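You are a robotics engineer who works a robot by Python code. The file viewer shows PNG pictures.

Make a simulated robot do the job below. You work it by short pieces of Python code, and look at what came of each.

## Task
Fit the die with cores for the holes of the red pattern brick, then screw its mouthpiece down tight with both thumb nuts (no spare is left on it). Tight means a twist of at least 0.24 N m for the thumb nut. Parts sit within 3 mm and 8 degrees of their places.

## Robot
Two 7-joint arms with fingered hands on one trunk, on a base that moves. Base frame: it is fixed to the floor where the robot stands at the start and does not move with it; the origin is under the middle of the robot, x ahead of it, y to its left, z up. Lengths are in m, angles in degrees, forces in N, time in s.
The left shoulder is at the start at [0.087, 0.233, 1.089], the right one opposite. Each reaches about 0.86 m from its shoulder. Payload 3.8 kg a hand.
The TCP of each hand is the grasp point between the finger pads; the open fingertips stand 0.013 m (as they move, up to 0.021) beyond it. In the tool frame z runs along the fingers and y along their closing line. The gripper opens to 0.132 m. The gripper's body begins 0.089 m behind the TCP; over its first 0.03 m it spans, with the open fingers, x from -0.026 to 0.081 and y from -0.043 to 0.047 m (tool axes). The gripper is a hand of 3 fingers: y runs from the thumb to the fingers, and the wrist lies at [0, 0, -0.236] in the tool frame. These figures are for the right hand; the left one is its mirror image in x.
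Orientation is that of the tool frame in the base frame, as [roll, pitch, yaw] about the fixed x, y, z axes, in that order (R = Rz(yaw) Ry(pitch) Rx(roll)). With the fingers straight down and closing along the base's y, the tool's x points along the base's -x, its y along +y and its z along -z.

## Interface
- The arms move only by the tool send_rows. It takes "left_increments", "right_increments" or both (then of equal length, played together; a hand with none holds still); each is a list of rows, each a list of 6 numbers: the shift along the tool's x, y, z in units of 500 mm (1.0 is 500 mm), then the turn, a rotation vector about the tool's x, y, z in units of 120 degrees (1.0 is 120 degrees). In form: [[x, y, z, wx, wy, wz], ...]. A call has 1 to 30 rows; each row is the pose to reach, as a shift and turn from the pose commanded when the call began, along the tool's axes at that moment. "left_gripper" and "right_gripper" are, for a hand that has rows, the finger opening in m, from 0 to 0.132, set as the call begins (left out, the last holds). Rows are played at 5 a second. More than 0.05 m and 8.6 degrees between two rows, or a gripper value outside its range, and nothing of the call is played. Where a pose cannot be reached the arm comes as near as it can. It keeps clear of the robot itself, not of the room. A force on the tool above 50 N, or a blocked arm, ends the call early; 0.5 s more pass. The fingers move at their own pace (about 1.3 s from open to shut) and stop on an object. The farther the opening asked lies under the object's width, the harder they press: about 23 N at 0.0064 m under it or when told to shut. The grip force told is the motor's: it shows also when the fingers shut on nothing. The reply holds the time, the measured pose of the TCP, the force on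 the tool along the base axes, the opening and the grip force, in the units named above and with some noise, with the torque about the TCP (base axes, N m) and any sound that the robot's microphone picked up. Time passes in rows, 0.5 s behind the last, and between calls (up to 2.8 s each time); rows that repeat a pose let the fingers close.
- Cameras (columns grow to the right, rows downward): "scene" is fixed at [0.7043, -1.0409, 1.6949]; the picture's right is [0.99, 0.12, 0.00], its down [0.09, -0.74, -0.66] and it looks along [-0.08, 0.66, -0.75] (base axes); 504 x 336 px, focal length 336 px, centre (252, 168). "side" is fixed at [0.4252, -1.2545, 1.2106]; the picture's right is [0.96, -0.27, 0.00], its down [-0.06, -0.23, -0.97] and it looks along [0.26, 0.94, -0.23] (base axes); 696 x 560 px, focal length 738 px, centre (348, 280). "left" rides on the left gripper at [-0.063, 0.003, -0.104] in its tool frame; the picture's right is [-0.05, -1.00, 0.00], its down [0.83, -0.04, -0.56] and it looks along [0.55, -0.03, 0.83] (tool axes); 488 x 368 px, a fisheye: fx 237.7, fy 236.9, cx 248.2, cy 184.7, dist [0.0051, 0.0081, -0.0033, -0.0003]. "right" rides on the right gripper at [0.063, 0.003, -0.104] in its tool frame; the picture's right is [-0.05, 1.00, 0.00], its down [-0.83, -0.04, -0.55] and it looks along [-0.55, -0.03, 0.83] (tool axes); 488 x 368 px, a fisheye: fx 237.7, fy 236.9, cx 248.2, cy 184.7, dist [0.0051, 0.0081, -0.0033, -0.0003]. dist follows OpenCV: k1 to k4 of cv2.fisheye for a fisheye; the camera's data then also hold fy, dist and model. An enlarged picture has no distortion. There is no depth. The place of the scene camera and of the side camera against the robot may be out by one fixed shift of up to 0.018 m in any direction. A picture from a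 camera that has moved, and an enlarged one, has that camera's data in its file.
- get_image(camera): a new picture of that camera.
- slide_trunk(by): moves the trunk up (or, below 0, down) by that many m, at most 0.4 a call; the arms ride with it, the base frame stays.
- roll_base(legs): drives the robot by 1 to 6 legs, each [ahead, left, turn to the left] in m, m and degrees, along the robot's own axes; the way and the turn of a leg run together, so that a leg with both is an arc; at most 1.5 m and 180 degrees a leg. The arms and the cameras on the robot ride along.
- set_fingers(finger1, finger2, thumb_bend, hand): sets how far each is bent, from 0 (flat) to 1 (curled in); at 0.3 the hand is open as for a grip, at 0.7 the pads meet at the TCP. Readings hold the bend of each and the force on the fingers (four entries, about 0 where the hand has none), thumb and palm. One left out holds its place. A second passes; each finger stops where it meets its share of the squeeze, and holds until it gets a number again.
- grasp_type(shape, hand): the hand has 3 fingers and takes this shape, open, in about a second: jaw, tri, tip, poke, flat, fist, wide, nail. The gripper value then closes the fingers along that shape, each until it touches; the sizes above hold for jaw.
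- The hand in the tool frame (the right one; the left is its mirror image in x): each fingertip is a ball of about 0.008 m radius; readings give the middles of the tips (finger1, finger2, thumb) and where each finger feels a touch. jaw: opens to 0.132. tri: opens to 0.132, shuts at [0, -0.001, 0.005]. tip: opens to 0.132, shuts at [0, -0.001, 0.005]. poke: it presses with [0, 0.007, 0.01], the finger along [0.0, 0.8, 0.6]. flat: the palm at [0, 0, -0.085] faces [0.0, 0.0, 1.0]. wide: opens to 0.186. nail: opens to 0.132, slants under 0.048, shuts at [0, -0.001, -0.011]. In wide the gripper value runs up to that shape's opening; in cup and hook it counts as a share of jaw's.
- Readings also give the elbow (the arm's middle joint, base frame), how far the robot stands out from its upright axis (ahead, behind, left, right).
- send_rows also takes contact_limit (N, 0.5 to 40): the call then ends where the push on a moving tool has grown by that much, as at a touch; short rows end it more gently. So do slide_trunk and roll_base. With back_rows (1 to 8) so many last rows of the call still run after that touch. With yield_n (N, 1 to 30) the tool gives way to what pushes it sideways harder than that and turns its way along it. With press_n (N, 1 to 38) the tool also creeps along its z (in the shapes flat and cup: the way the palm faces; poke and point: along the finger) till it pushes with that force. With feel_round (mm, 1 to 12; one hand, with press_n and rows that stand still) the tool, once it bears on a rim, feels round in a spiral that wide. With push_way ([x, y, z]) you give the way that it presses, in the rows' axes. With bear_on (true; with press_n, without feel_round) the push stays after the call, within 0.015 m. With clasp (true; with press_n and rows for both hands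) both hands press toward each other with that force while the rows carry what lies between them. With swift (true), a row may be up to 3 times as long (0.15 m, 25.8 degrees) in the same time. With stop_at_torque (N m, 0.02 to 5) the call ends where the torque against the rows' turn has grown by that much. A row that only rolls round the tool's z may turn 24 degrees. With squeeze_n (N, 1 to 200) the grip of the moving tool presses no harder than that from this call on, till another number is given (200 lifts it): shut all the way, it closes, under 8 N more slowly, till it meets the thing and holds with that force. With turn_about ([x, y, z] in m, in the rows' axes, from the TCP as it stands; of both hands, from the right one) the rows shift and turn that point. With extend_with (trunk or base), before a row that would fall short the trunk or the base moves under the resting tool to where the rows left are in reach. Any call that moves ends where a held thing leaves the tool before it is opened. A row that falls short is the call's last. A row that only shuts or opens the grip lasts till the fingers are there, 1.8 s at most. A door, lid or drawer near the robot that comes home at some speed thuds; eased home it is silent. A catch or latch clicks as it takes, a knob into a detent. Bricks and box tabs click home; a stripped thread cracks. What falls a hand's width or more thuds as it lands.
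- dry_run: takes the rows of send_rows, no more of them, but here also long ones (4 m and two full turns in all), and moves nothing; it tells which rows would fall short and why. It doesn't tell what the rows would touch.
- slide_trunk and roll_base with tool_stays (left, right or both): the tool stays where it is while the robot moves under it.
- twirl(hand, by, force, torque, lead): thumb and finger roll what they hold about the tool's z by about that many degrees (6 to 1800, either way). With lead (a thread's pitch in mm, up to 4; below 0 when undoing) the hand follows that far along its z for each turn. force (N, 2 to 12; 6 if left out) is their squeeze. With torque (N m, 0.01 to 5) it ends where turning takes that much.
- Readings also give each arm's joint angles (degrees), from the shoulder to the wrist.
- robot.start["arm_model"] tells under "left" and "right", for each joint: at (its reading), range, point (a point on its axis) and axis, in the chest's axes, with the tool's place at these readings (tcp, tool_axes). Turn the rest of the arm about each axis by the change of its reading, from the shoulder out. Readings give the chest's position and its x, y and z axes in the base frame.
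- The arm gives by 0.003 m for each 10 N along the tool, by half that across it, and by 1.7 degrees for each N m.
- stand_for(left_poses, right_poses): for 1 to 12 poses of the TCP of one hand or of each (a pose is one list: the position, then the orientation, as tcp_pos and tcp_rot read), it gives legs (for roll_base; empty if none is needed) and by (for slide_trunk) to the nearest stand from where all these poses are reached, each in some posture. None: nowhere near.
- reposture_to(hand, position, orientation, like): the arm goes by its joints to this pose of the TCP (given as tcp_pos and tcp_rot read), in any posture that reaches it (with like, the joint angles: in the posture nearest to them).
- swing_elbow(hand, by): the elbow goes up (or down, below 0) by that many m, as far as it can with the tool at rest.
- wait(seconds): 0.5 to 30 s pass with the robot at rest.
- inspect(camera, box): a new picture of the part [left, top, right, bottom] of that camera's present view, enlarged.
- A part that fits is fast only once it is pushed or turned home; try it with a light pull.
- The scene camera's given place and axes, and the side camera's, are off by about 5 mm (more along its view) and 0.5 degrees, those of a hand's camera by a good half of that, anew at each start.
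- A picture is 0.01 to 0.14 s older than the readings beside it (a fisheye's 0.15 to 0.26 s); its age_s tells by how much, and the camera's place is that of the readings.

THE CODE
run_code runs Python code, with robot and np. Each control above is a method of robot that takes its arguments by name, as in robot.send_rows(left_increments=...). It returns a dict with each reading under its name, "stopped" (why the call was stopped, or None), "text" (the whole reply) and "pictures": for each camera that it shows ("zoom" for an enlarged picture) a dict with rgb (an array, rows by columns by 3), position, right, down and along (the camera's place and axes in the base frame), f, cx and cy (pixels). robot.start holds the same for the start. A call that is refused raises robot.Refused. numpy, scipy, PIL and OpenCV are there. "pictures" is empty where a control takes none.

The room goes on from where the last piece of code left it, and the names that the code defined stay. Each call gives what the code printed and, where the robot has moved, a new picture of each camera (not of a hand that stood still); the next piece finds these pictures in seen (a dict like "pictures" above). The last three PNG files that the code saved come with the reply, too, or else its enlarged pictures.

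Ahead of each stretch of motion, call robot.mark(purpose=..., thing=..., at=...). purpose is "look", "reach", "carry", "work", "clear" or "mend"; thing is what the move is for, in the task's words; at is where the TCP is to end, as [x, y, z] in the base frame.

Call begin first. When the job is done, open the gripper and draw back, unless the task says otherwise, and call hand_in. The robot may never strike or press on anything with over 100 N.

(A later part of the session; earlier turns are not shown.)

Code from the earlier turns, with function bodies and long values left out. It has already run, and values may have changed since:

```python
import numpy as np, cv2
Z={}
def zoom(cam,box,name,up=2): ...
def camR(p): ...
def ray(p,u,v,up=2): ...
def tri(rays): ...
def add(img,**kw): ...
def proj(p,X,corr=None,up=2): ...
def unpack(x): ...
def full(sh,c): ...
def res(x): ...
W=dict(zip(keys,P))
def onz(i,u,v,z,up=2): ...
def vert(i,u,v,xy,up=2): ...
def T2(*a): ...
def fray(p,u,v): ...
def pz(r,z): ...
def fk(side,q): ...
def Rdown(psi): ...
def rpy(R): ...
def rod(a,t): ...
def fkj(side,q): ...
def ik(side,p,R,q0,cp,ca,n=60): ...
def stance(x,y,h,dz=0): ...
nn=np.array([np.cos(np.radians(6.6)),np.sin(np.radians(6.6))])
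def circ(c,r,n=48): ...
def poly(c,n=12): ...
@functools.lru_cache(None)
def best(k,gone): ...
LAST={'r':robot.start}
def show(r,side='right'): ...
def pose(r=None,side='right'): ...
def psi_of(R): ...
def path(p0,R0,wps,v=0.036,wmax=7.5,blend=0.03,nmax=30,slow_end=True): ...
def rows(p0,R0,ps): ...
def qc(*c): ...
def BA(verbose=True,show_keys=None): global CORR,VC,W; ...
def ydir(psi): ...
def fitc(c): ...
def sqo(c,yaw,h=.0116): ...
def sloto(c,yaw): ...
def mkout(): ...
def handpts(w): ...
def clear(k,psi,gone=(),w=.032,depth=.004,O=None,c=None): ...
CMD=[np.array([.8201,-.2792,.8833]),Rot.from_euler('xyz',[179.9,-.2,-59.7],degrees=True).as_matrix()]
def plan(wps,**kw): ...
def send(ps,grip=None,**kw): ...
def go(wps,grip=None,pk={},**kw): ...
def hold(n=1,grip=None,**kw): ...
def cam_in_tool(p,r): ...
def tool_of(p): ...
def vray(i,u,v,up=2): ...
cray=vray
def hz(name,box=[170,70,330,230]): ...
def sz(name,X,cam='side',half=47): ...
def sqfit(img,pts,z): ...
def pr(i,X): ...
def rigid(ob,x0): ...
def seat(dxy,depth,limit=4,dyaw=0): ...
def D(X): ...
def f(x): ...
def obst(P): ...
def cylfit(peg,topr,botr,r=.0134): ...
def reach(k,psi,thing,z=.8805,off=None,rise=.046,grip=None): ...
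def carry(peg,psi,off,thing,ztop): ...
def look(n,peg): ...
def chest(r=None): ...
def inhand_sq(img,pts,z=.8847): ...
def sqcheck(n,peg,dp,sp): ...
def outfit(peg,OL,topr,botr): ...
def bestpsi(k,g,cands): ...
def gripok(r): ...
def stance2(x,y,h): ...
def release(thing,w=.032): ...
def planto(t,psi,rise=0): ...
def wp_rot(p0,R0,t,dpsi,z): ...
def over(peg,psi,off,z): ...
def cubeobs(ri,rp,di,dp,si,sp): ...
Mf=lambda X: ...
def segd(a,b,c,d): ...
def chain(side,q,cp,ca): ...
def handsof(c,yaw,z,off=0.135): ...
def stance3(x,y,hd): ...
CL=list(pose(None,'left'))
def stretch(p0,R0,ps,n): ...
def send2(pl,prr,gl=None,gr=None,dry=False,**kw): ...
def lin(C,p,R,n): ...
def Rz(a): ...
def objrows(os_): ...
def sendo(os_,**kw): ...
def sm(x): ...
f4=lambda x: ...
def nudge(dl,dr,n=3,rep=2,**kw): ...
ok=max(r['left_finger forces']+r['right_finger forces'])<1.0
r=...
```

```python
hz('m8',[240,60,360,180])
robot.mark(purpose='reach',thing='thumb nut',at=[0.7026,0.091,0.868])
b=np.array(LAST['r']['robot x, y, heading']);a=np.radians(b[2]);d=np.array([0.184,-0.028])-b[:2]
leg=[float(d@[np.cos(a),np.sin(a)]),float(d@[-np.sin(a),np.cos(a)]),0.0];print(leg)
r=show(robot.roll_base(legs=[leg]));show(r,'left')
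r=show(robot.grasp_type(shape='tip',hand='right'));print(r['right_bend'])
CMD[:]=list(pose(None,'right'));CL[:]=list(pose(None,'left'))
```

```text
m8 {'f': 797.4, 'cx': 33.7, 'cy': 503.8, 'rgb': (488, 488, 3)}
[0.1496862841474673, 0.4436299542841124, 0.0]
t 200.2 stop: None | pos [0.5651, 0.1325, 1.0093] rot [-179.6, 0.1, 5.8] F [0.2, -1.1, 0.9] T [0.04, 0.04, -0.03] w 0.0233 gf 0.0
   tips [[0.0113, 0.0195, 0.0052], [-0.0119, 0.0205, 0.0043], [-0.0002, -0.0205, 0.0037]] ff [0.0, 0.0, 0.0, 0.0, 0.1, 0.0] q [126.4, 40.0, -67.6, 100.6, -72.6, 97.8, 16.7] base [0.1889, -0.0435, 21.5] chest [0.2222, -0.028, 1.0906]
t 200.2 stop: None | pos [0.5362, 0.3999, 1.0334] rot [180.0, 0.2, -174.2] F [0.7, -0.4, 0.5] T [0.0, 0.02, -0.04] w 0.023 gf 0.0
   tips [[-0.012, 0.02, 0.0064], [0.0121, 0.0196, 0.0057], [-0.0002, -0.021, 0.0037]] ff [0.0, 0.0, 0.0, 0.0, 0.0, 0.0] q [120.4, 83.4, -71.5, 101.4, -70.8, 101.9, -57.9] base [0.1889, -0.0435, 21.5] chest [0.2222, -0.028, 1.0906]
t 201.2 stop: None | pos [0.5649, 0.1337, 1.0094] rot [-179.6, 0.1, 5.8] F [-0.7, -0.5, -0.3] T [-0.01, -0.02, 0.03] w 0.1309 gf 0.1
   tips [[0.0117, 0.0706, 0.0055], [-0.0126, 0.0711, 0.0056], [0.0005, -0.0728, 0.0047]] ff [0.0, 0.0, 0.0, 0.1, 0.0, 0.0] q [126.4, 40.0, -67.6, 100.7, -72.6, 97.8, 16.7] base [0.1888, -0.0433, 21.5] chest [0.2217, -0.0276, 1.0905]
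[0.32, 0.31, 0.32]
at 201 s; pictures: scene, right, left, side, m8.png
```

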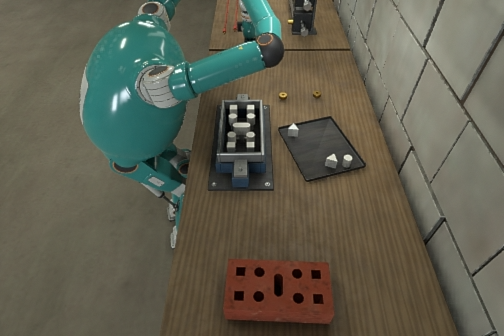

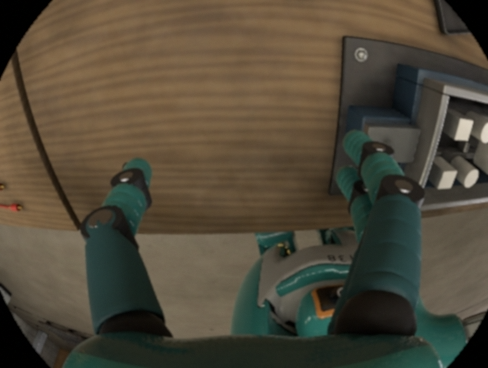

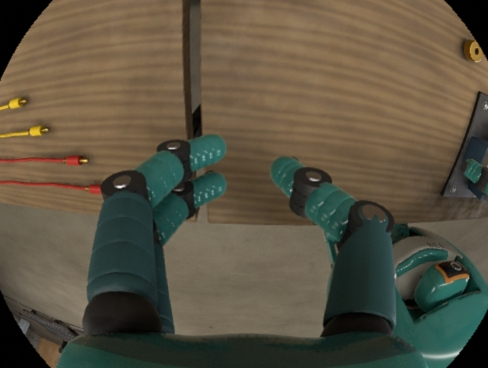

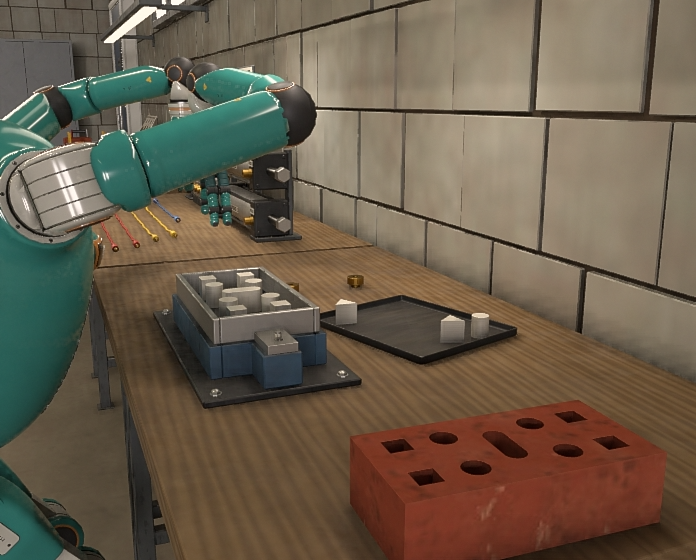

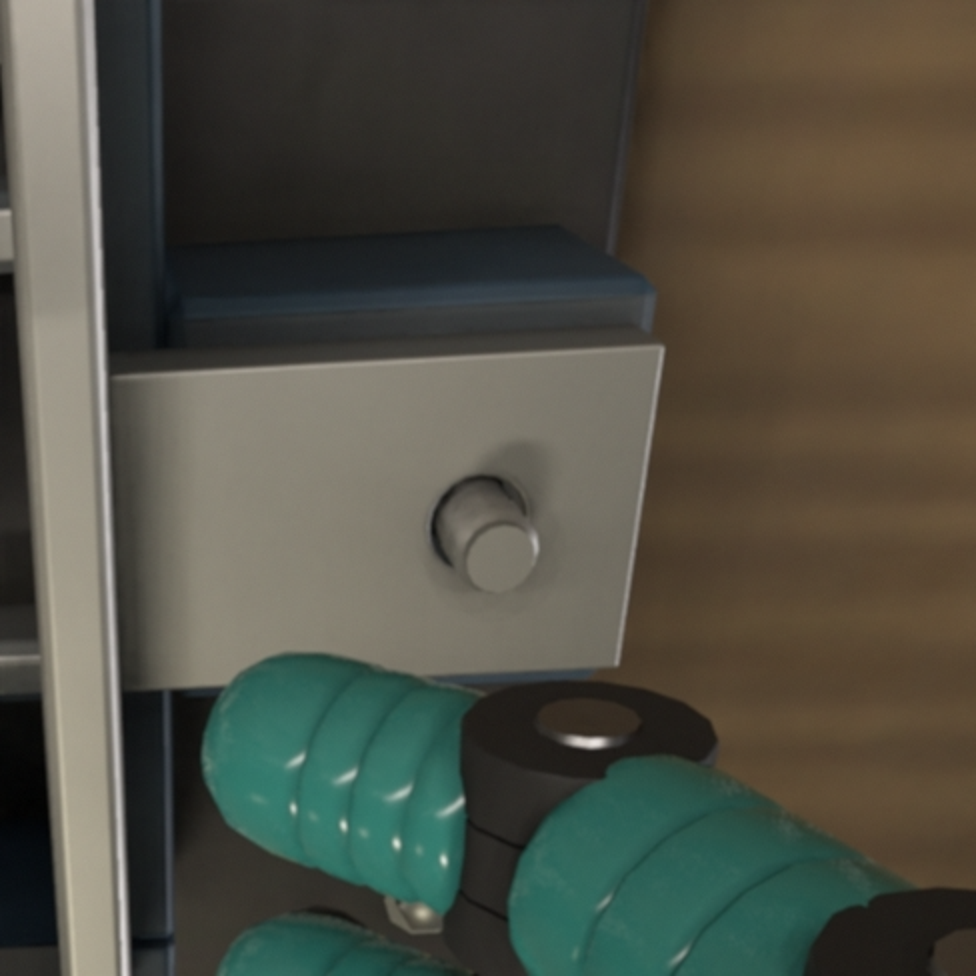

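```python
print('SN by m8',onz('m8',500,557,0.9236),onz('m8',500,557,0.9276),W['SN'])
sz('sn1',W['N1']-[0,0,.008],'scene',half=24)
sz('sn2',W['N2']-[0,0,.008],'scene',half=24)
sz('dn2',W['N2']-[0,0,.008],'side',half=30)
```

```text
SN by m8 [ 0.5925 -0.3736  0.9236] [ 0.5937 -0.3724  0.9276] [ 0.5927 -0.3725  0.9236]
sn1 {'f': 3889.6, 'cx': -101.4, 'cy': 1008.0, 'rgb': (336, 504, 3)}
sn2 {'f': 3889.6, 'cx': -495.3, 'cy': 1019.6, 'rgb': (336, 504, 3)}
dn2 {'f': 6887.7, 'cx': 282.7, 'cy': 280.0, 'rgb': (560, 696, 3)}
at 201 s; pictures: sn1.png, sn2.png, dn2.png
```

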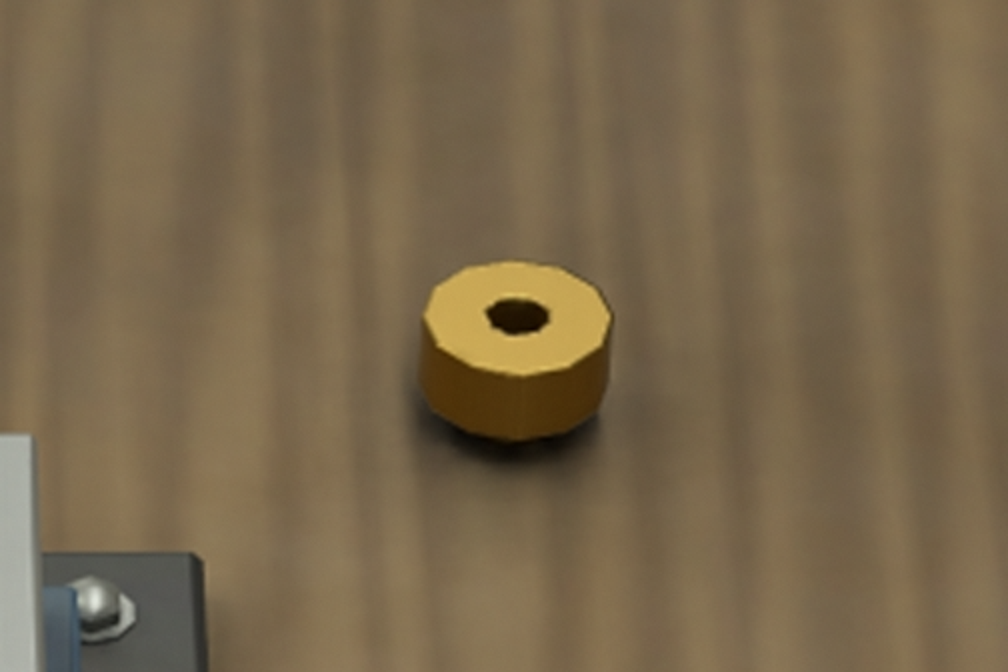

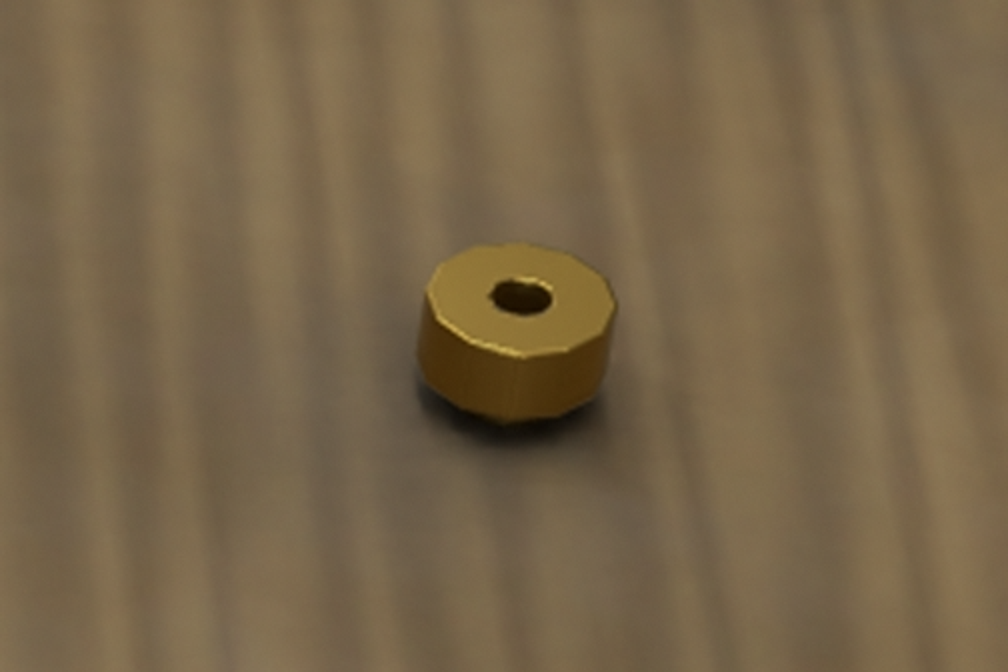

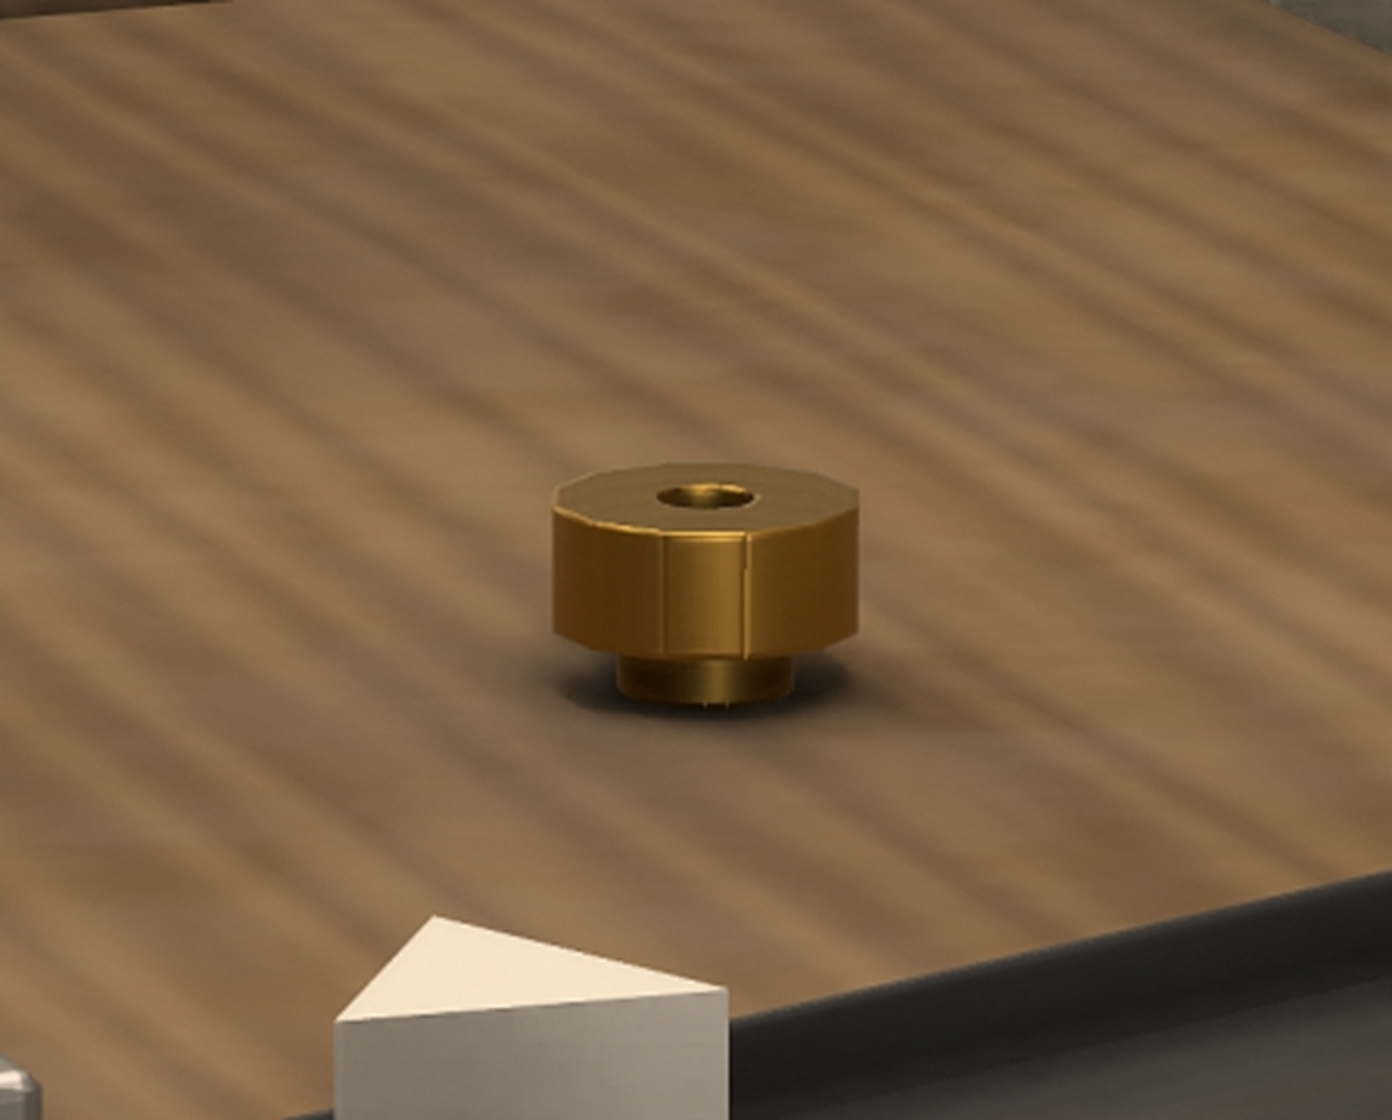

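```python
X2,e=T2(('sn2',521,296),('dn2',706,495));print(X2,e)
zt=X2[2]
def poly(nm,c,pts):
    C=onz(nm,*c,zt);out=[]
    for p_ in pts:
        d=onz(nm,*p_,zt)-C;out.append((round(np.linalg.norm(d)*1000,1),round(np.degrees(np.arctan2(d[1],d[0]))%30,1)))
    print(nm,C,out)
poly('sn1',(517,316),[(423,318),(436,346),(472,368),(521,376),(569,368),(601,346),(612,317),(598,289),(562,269),(514,262),(468,269),(436,289)])
poly('sn2',(521,296),[(425,292),(438,321),(472,346),(521,357),(569,351),(604,332),(617,305),(605,275),(570,253)])
poly('dn2',(706,495),[(662,532),(747,532),(553,505),(858,505)])
```

```text
[0.8408 0.1177 0.8681] [0.1 0.1]
sn1 [0.7026 0.0901 0.8681] [(np.float64(16.5), np.float64(8.2)), (np.float64(17.0), np.float64(6.9)), (np.float64(17.3), np.float64(6.3)), (np.float64(17.3), np.float64(5.4)), (np.float64(17.1), np.float64(4.9)), (np.float64(16.7), np.float64(4.7)), (np.float64(16.6), np.float64(5.2)), (np.float64(16.7), np.float64(4.4)), (np.float64(16.3), np.float64(3.9)), (np.float64(15.8), np.float64(5.0)), (np.float64(15.9), np.float64(6.0)), (np.float64(15.9), np.float64(6.5))]
sn2 [0.8407 0.1178 0.8681] [(np.float64(16.8), np.float64(2.2)), (np.float64(17.1), np.float64(1.6)), (np.float64(17.9), np.float64(0.9)), (np.float64(17.9), np.float64(29.3)), (np.float64(17.3), np.float64(28.0)), (np.float64(17.0), np.float64(27.7)), (np.float64(16.8), np.float64(27.1)), (np.float64(16.8), np.float64(27.9)), (np.float64(16.3), np.float64(27.4))]
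dn2 [0.8408 0.1175 0.8681] [(np.float64(17.8), np.float64(28.3)), (np.float64(17.5), np.float64(28.0)), (np.float64(17.1), np.float64(0.3)), (np.float64(16.9), np.float64(28.5))]
at 201 s; pictures: none, as the robot has not moved
```

```python
W['N1']=np.array([0.7026,0.0905,0.868]);W['N2']=np.array([0.8407,0.1165,0.868]);SH=np.zeros(3)
def ydir(psi):return np.array([np.cos(np.radians(psi)),np.sin(np.radians(psi)),0])
psi1=230.6;G1=W['N1']-0.001*ydir(psi1)
rw,ps=plan([(np.r_[G1[:2],0.93],psi1),(np.r_[G1[:2],0.897],psi1)],blend=0.025)
r=send(ps+[ps[-1]]*2,0.046)
hz('n1',[180,80,320,220])
sz('sn1b',W['N1'],'scene',half=30)
```

```text
t 203.7 stop: None | pos [0.7039, 0.091, 0.8969] rot [180.0, 0.0, -39.3] F [1.2, -0.3, 0.6] T [-0.01, 0.04, 0.04] w 0.0448 gf 0.1
   tips [[0.0122, 0.0293, 0.0054], [-0.0119, 0.0301, 0.0066], [0.0004, -0.0318, 0.0044]] ff [0.1, 0.1, 0.0, 0.0, 0.0, 0.0] q [114.1, 48.2, -76.4, 91.3, -83.8, 89.2, 39.1] base [0.1888, -0.0433, 21.5] chest [0.2217, -0.0276, 1.0905]
    ["right joints allow a turn about the tool's z of: [130.0, -210.0]"]
   err mm [ 0.7 -0.3 -0.1] deg [-0.   0.   0.1]
n1 {'f': 750.3, 'cx': 237.1, 'cy': 369.0, 'rgb': (488, 488, 3)}
sn1b {'f': 3133.3, 'cx': -37.3, 'cy': 858.7, 'rgb': (336, 504, 3)}
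at 204 s; pictures: scene, right, side, n1.png, sn1b.png
```

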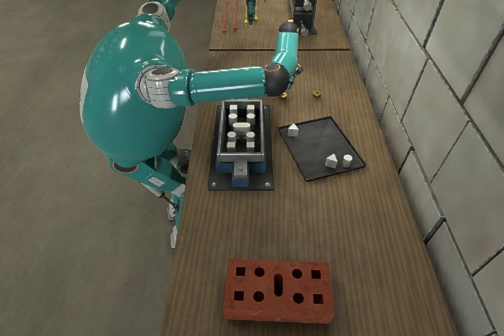

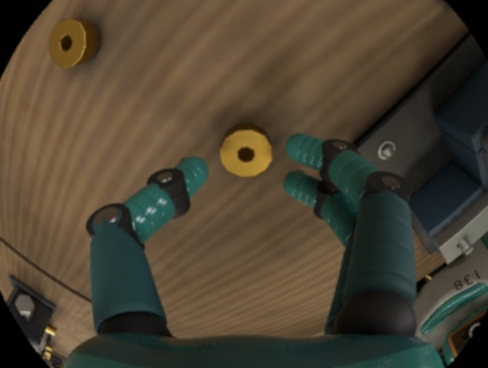

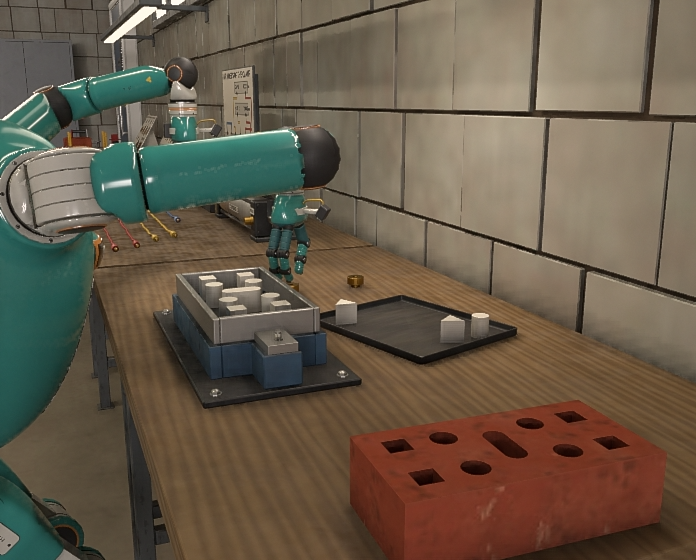

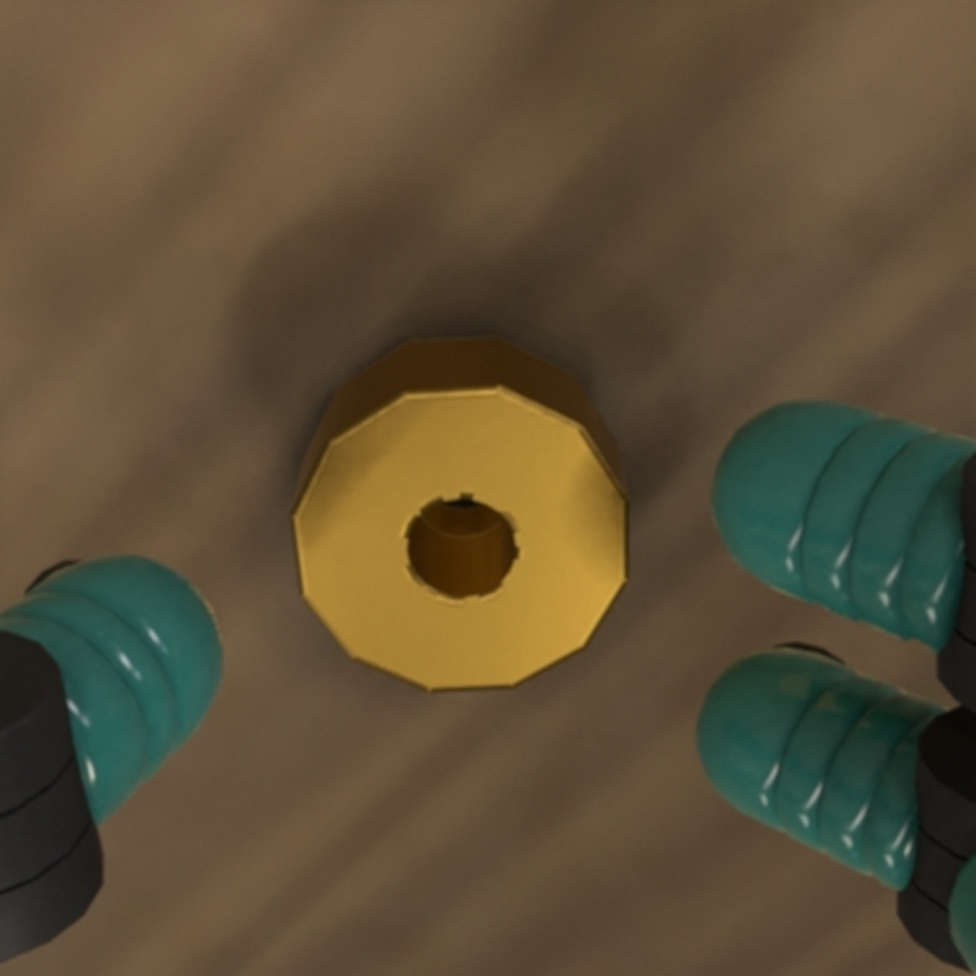

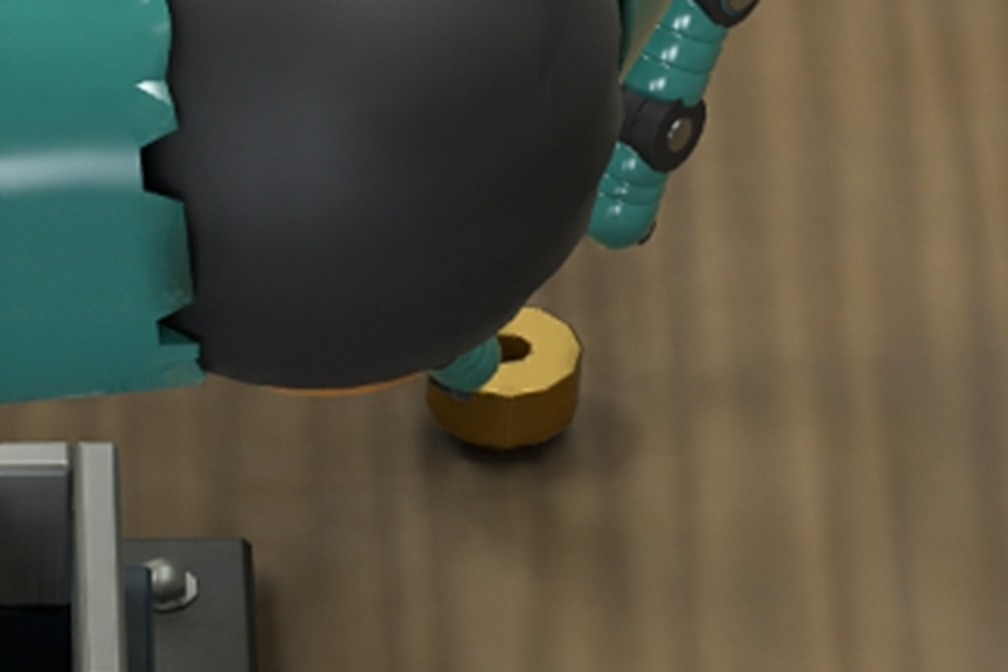

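```python
pts=[(403,391),(500,386),(582,424),(628,497),(628,580),(587,647),(515,687),(429,691),(352,658),(301,594),(294,516),(330,440)]
def nutfit(nm,pts,z):
    P=np.array([onz(nm,*p_,z) for p_ in pts]);C=P.mean(0);d=P-C
    ang=np.degrees(np.angle(np.exp(12j*np.arctan2(d[:,1],d[:,0])).sum()))/12
    p,R=tool_of(Z[nm]);return C,np.linalg.norm(d,axis=1).mean(),(ang+15)%30,R.T@(C-p)
for z in (0.866,0.868,0.870,0.872):
    C,rad,an,ct=nutfit('n1',pts,z);print(z,C,round(rad*1000,2),round(an,1),f4(ct))
print(tool_of(Z['n1'])[0])
```

```text
0.866 [0.7034 0.0947 0.866 ] 17.14 21.0 [-2.8 -1.4 32.3]
0.868 [0.7041 0.094  0.868 ] 16.89 21.0 [-1.8 -1.3 30.3]
0.87 [0.7048 0.0933 0.87  ] 16.63 21.0 [-0.8 -1.3 28.3]
0.872 [0.7055 0.0926 0.872 ] 16.38 21.0 [ 0.1 -1.2 26.3]
[0.7046 0.0918 0.8983]
at 204 s; pictures: none, as the robot has not moved
```

```python
R=CMD[1];p=CMD[0]+R@[-0.001,-0.0016,0];p[2]=0.8715
ps=[(np.r_[p[:2],z],R) for z in (0.891,0.882,0.875,0.8715)]
r=send(ps)
r=hold(2,0.0265);print(r.get('right_touch'))
hz('n2',[180,100,320,240])
```

```text
t 204.8 stop: None | pos [0.7024, 0.0915, 0.8728] rot [180.0, 0.0, -39.3] F [-0.3, -0.1, 0.5] T [0.0, 0.0, 0.01] w 0.0452 gf 0.0
   tips [[0.0117, 0.031, 0.0045], [-0.0119, 0.0301, 0.0066], [0.0004, -0.0318, 0.0044]] ff [0.0, 0.0, 0.0, 0.0, 0.0, 0.1] q [111.9, 47.3, -77.5, 91.4, -86.0, 87.0, 39.4] base [0.1888, -0.0433, 21.5] chest [0.2217, -0.0276, 1.0905]
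    ["right joints allow a turn about the tool's z of: [130.0, -210.0]"]
   err mm [-1.1 -1.6  1.3] deg [-0.   0.   0.1]
t 206.3 stop: None | pos [0.7022, 0.0913, 0.8729] rot [180.0, 0.0, -39.3] F [-0.3, -0.7, -0.2] T [-0.03, 0.0, -0.03] w 0.0272 gf 4.5
   tips [[0.012, 0.0218, 0.0057], [-0.012, 0.0212, 0.0056], [-0.0004, -0.0216, 0.0043]] ff [2.6, 2.8, 0.0, 0.0, 4.3, 0.1] q [111.9, 47.3, -77.5, 91.4, -85.9, 87.0, 39.4] base [0.1888, -0.0433, 21.5] chest [0.2217, -0.0276, 1.0905]
    ["right joints allow a turn about the tool's z of: [130.0, -210.0]"]
   err mm [-1.3 -1.8  1.4] deg [-0.   0.   0.1]
[[0.0075, 0.0166, 0.0049], [-0.008, 0.0172, 0.0049], [0.0008, -0.013, 0.004]]
n2 {'f': 768.9, 'cx': 237.2, 'cy': 297.7, 'rgb': (488, 488, 3)}
at 206 s; pictures: scene, right, side, n2.png
```

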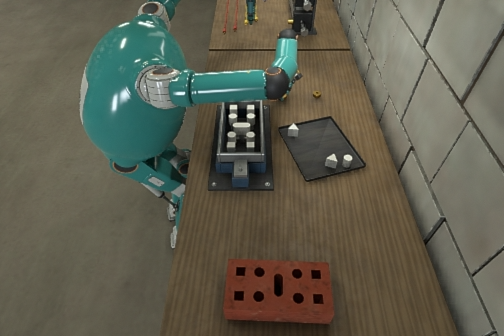

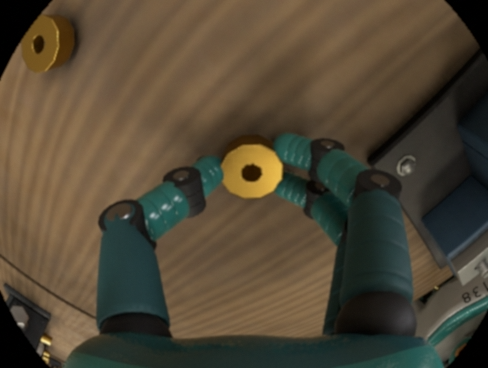

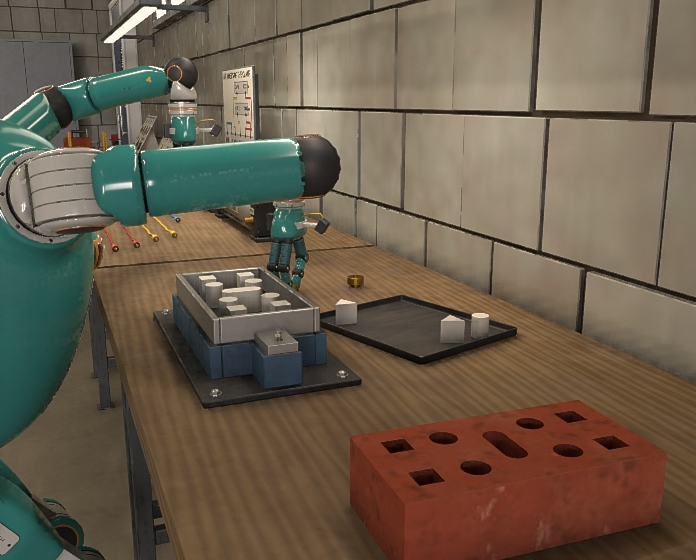

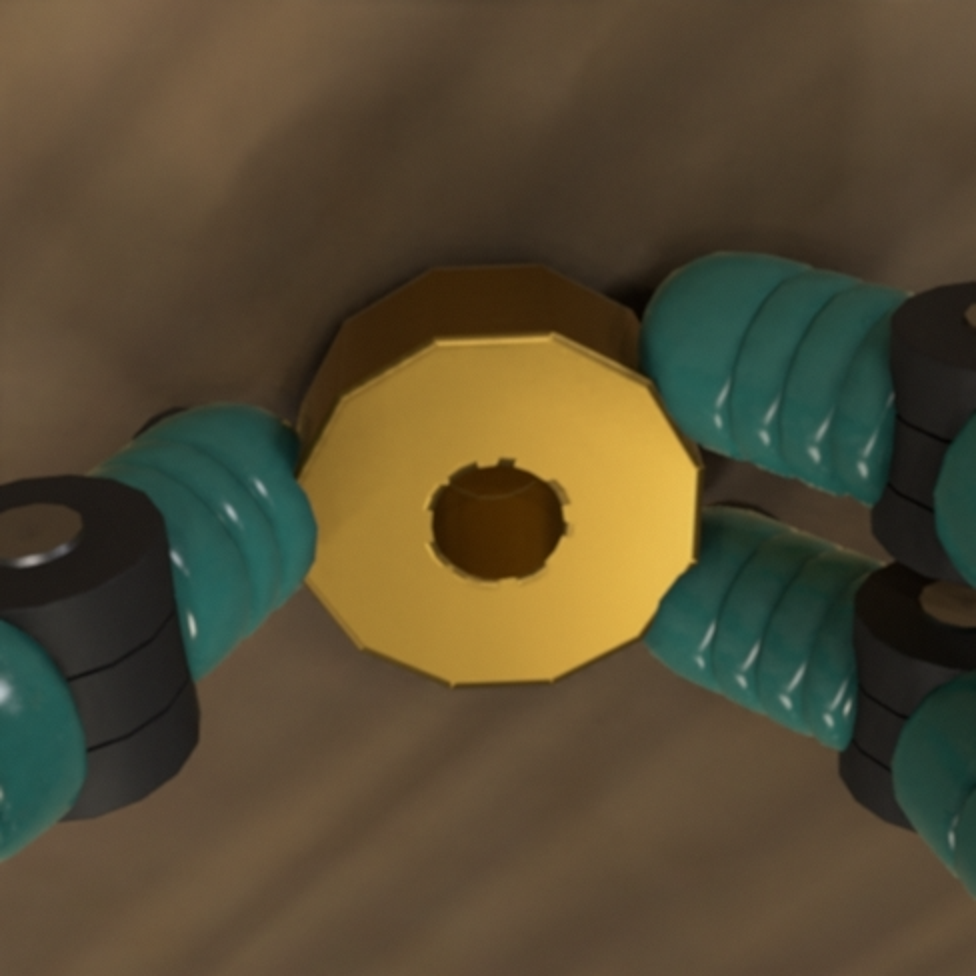

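```python
pts2=[(437,341),(554,335),(648,380),(700,466),(696,561),(644,637),(554,683),(452,686),(361,648),(304,580),(299,483),(342,397)]
for z in (0.866,0.868,0.870,0.872):
    C,rad,an,ct=nutfit('n2',pts2,z);print(z,C,round(rad*1000,2),round(an,1),f4(ct))
p_,R_=tool_of(Z['n2']);print(p_)
for nm,uv,x in [('f1',(743,352),0.012),('f2',(725,592),-0.012),('th',(222,497),-0.0004)]:
    o,d=cray('n2',*uv);o=R_.T@(o-p_);d=R_.T@d;print(nm,f4(o+d*(x-o[0])/d[0]))
print(T2(('n1',463,547),('n2',499,521)))
```

```text
0.866 [0.7016 0.0911 0.866 ] 17.03 20.2 [-0.9  1.8  5.6]
0.868 [0.7026 0.0903 0.868 ] 16.72 20.2 [0.3 1.9 3.6]
0.87 [0.7035 0.0895 0.87  ] 16.4 20.2 [1.5 1.9 1.6]
0.872 [0.7044 0.0887 0.872 ] 16.09 20.2 [ 2.7  1.9 -0.4]
[0.7035 0.0919 0.8716]
f1 [12.  21.6  8.7]
f2 [-12.   21.5  10.6]
th [ -0.4 -21.7  11.1]
(array([0.7028, 0.0925, 0.8666]), array([2., 2.]))
at 206 s; pictures: none, as the robot has not moved
```

```python
NT=np.array([-0.0003,0.0019,0]);psiF=192
RF=Rdown(psiF);PF=W['SF']-RF@NT
robot.mark(purpose='carry',thing='thumb nut',at=[float(PF[0]),float(PF[1]),0.948])
rw,ps=plan([(np.r_[CMD[0][:2],0.93],psi1),(np.r_[0.66,0.065,0.99],psi1-14),(np.r_[PF[:2],0.998],psiF)],v=0.032,blend=0.03)
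print(len(rw),robot.dry_run(right_increments=rw)['text'])
r=send(ps+[ps[-1]]*2);print(r.get('right_touch'))
hz('n3',[180,70,320,210])
```

```text
11 every row is in reach
right fingertips at the last pose, as now bent (base frame): [[0.534, -0.022, 0.993], [0.529, 0.001, 0.993], [0.574, -0.001, 0.994]]
t 209.4 stop: None | pos [0.5516, -0.005, 0.9988] rot [179.9, 0.2, -77.9] F [-0.6, -0.4, -1.0] T [0.01, -0.01, -0.03] w 0.0269 gf 1.3
   tips [[0.0124, 0.0231, 0.0049], [-0.0114, 0.0213, 0.0063], [-0.0001, -0.0213, 0.0039]] ff [0.7, 1.0, 0.1, 0.0, 1.2, 0.0] q [125.4, 64.6, -69.9, 127.5, -65.6, 91.2, 101.7] base [0.1888, -0.0433, 21.5] chest [0.2217, -0.0278, 1.0944]
    ["right joints allow a turn about the tool's z of: [90.0, -280.0]"]
   err mm [-1.6 -0.3  0.8] deg [0.17 0.14 0.1 ]
[[0.0079, 0.0171, 0.0052], [-0.0073, 0.0162, 0.006], [0.0007, -0.0148, 0.0037]]
n3 {'f': 739.8, 'cx': 237.0, 'cy': 403.9, 'rgb': (488, 488, 3)}
at 209 s; pictures: scene, right, side, n3.png
```

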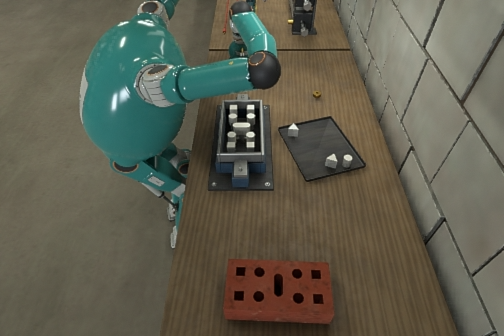

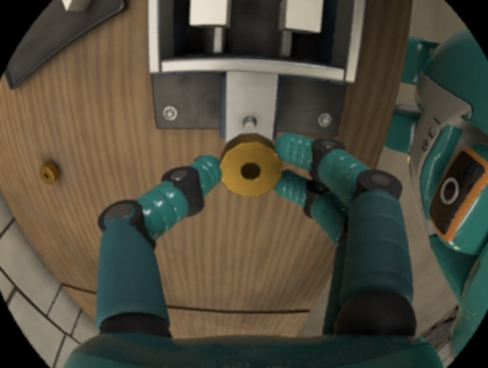

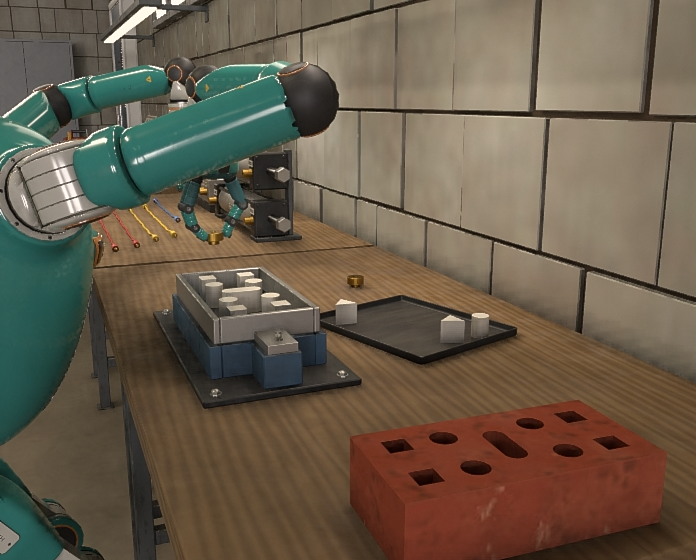

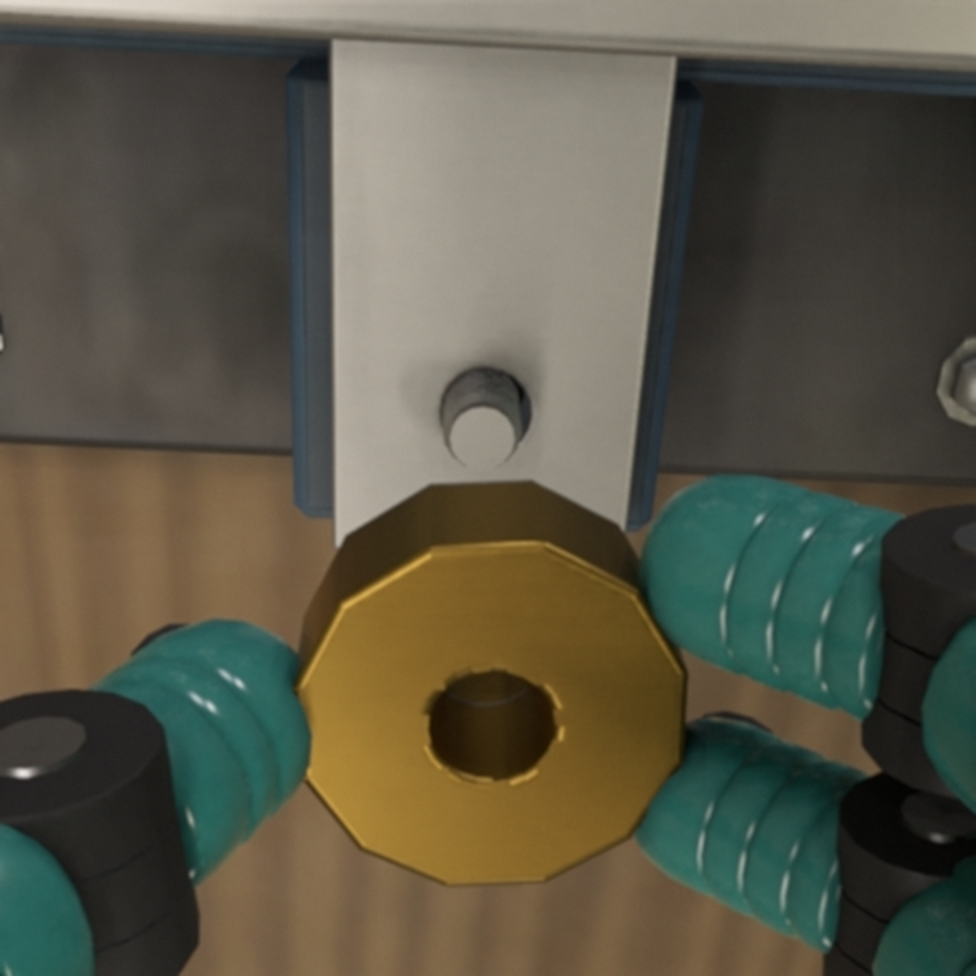

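```python
pts3=[(430,547),(545,543),(636,591),(685,675),(683,763),(632,837),(545,881),(447,884),(361,848),(305,777),(296,690),(340,605)]
p_,R_=tool_of(Z['n3']);print(p_)
for dz in (0.003,0.005,0.007,0.009):
    C,rad,an,ct=nutfit('n3',pts3,p_[2]-dz);print(dz,C,round(rad*1000,2),round(an,1),f4(ct))
for z in (0.9236,0.9256,0.9276):
    s=onz('n3',482,436,z);print(z,s,f4(R_.T@(s-p_)))
sz('dn3',np.r_[W['SF'][:2],0.975],'side',half=40)
```

```text
[ 0.5524 -0.0051  0.9994]
0.003 [ 0.5514 -0.0072  0.9964] 16.59 11.3 [1.8 1.4 3. ]
0.005 [ 0.5511 -0.006   0.9944] 16.9 11.3 [0.6 1.4 5. ]
0.007 [ 0.5509 -0.0049  0.9924] 17.21 11.3 [-0.6  1.4  7. ]
0.009 [ 0.5506 -0.0037  0.9904] 17.53 11.3 [-1.7  1.4  9. ]
0.9236 [ 0.5511 -0.0061  0.9236] [ 0.7  1.  75.8]
0.9256 [ 0.5512 -0.0068  0.9256] [ 1.4  1.1 73.8]
0.9276 [ 0.5513 -0.0075  0.9276] [ 2.1  1.1 71.8]
dn3 {'f': 5165.8, 'cx': 1293.0, 'cy': 546.0, 'rgb': (560, 696, 3)}
at 209 s; pictures: dn3.png
```

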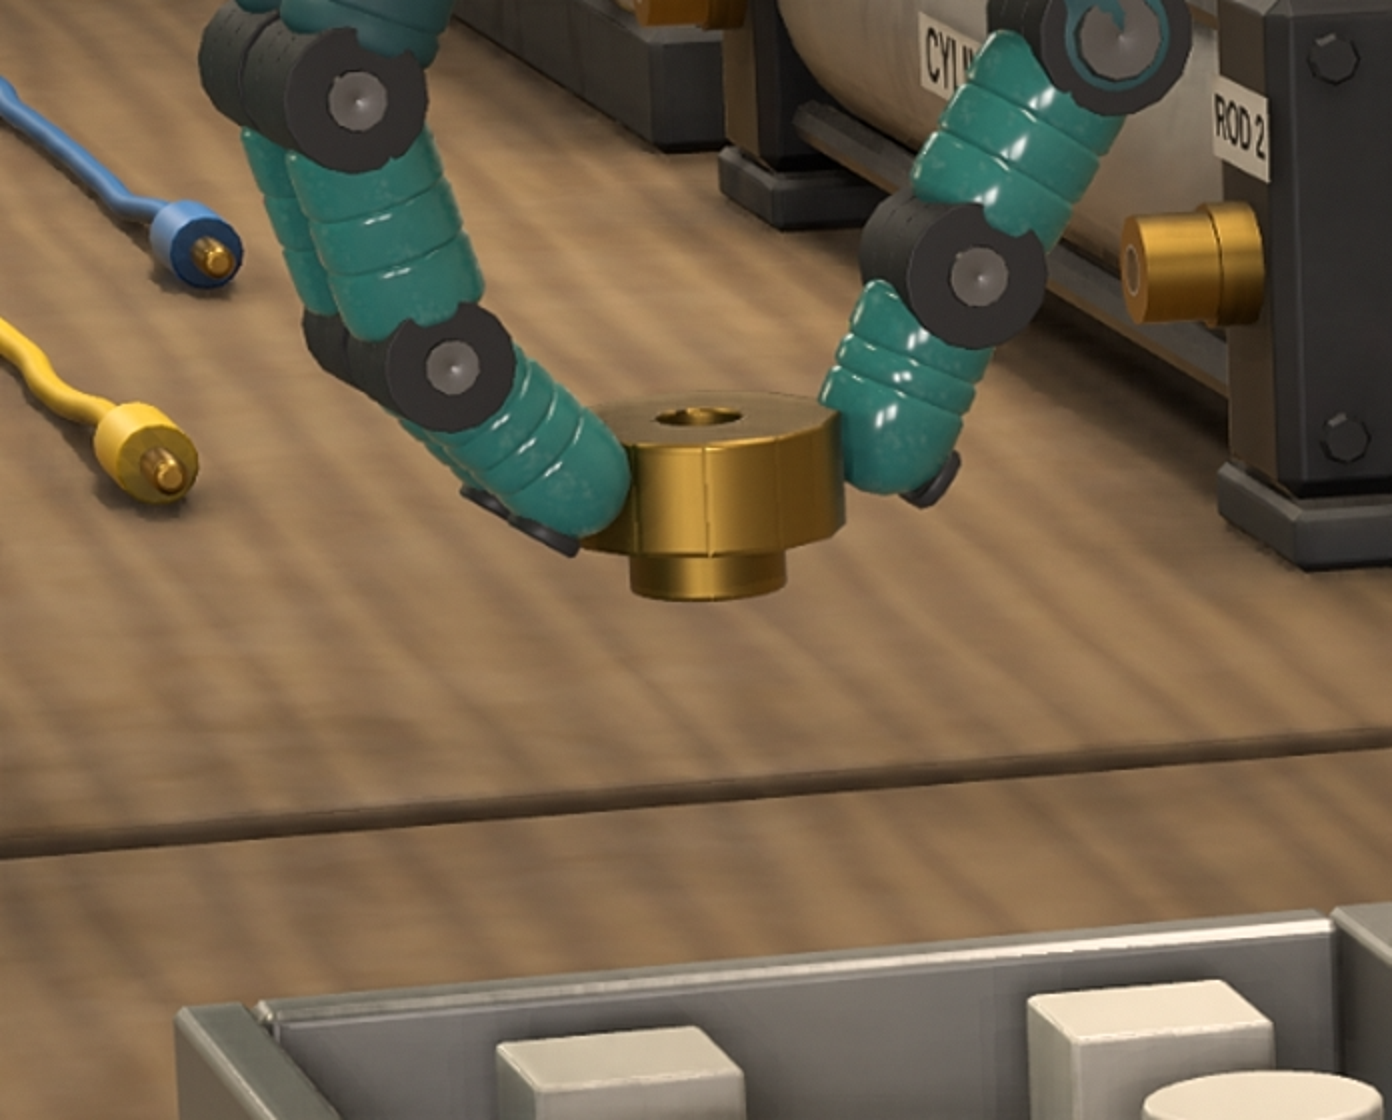

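```python
p=CMD[0].copy();R=CMD[1]
p=p+R@[0.0003,-0.0003,0]
ps=[(np.r_[p[:2],z],R) for z in (0.997,0.991,0.979,0.966,0.958,0.955,0.955,0.955)]
r=send(ps,0.023,squeeze_n=5);print(r.get('right_touch'))
hz('n4',[180,70,320,210])
sz('dn4',np.r_[W['SF'][:2],0.95],'side',half=40)
```

```text
t 211.2 stop: None | pos [0.5526, -0.006, 0.9548] rot [179.9, 0.2, -77.9] F [0.2, -0.2, -1.0] T [-0.02, -0.05, 0.01] w 0.0264 gf 4.5
   tips [[0.0118, 0.0222, 0.0057], [-0.0119, 0.0212, 0.0048], [0.0, -0.0212, 0.0045]] ff [1.9, 2.5, 0.0, 0.1, 4.0, 0.1] q [120.7, 64.0, -72.5, 130.8, -72.0, 87.7, 103.4] base [0.1888, -0.0433, 21.5] chest [0.2217, -0.0278, 1.0944]
    ["right joints allow a turn about the tool's z of: [70.0, -280.0]"]
   err mm [-1.  -1.1 -0.2] deg [0.17 0.14 0.1 ]
[[0.0082, 0.0176, 0.0046], [-0.0082, 0.0156, 0.0054], [0.0008, -0.0143, 0.004]]
n4 {'f': 739.8, 'cx': 237.0, 'cy': 403.9, 'rgb': (488, 488, 3)}
dn4 {'f': 5165.8, 'cx': 1286.0, 'cy': 448.0, 'rgb': (560, 696, 3)}
at 211 s; pictures: scene, right, side, n4.png, dn4.png
```

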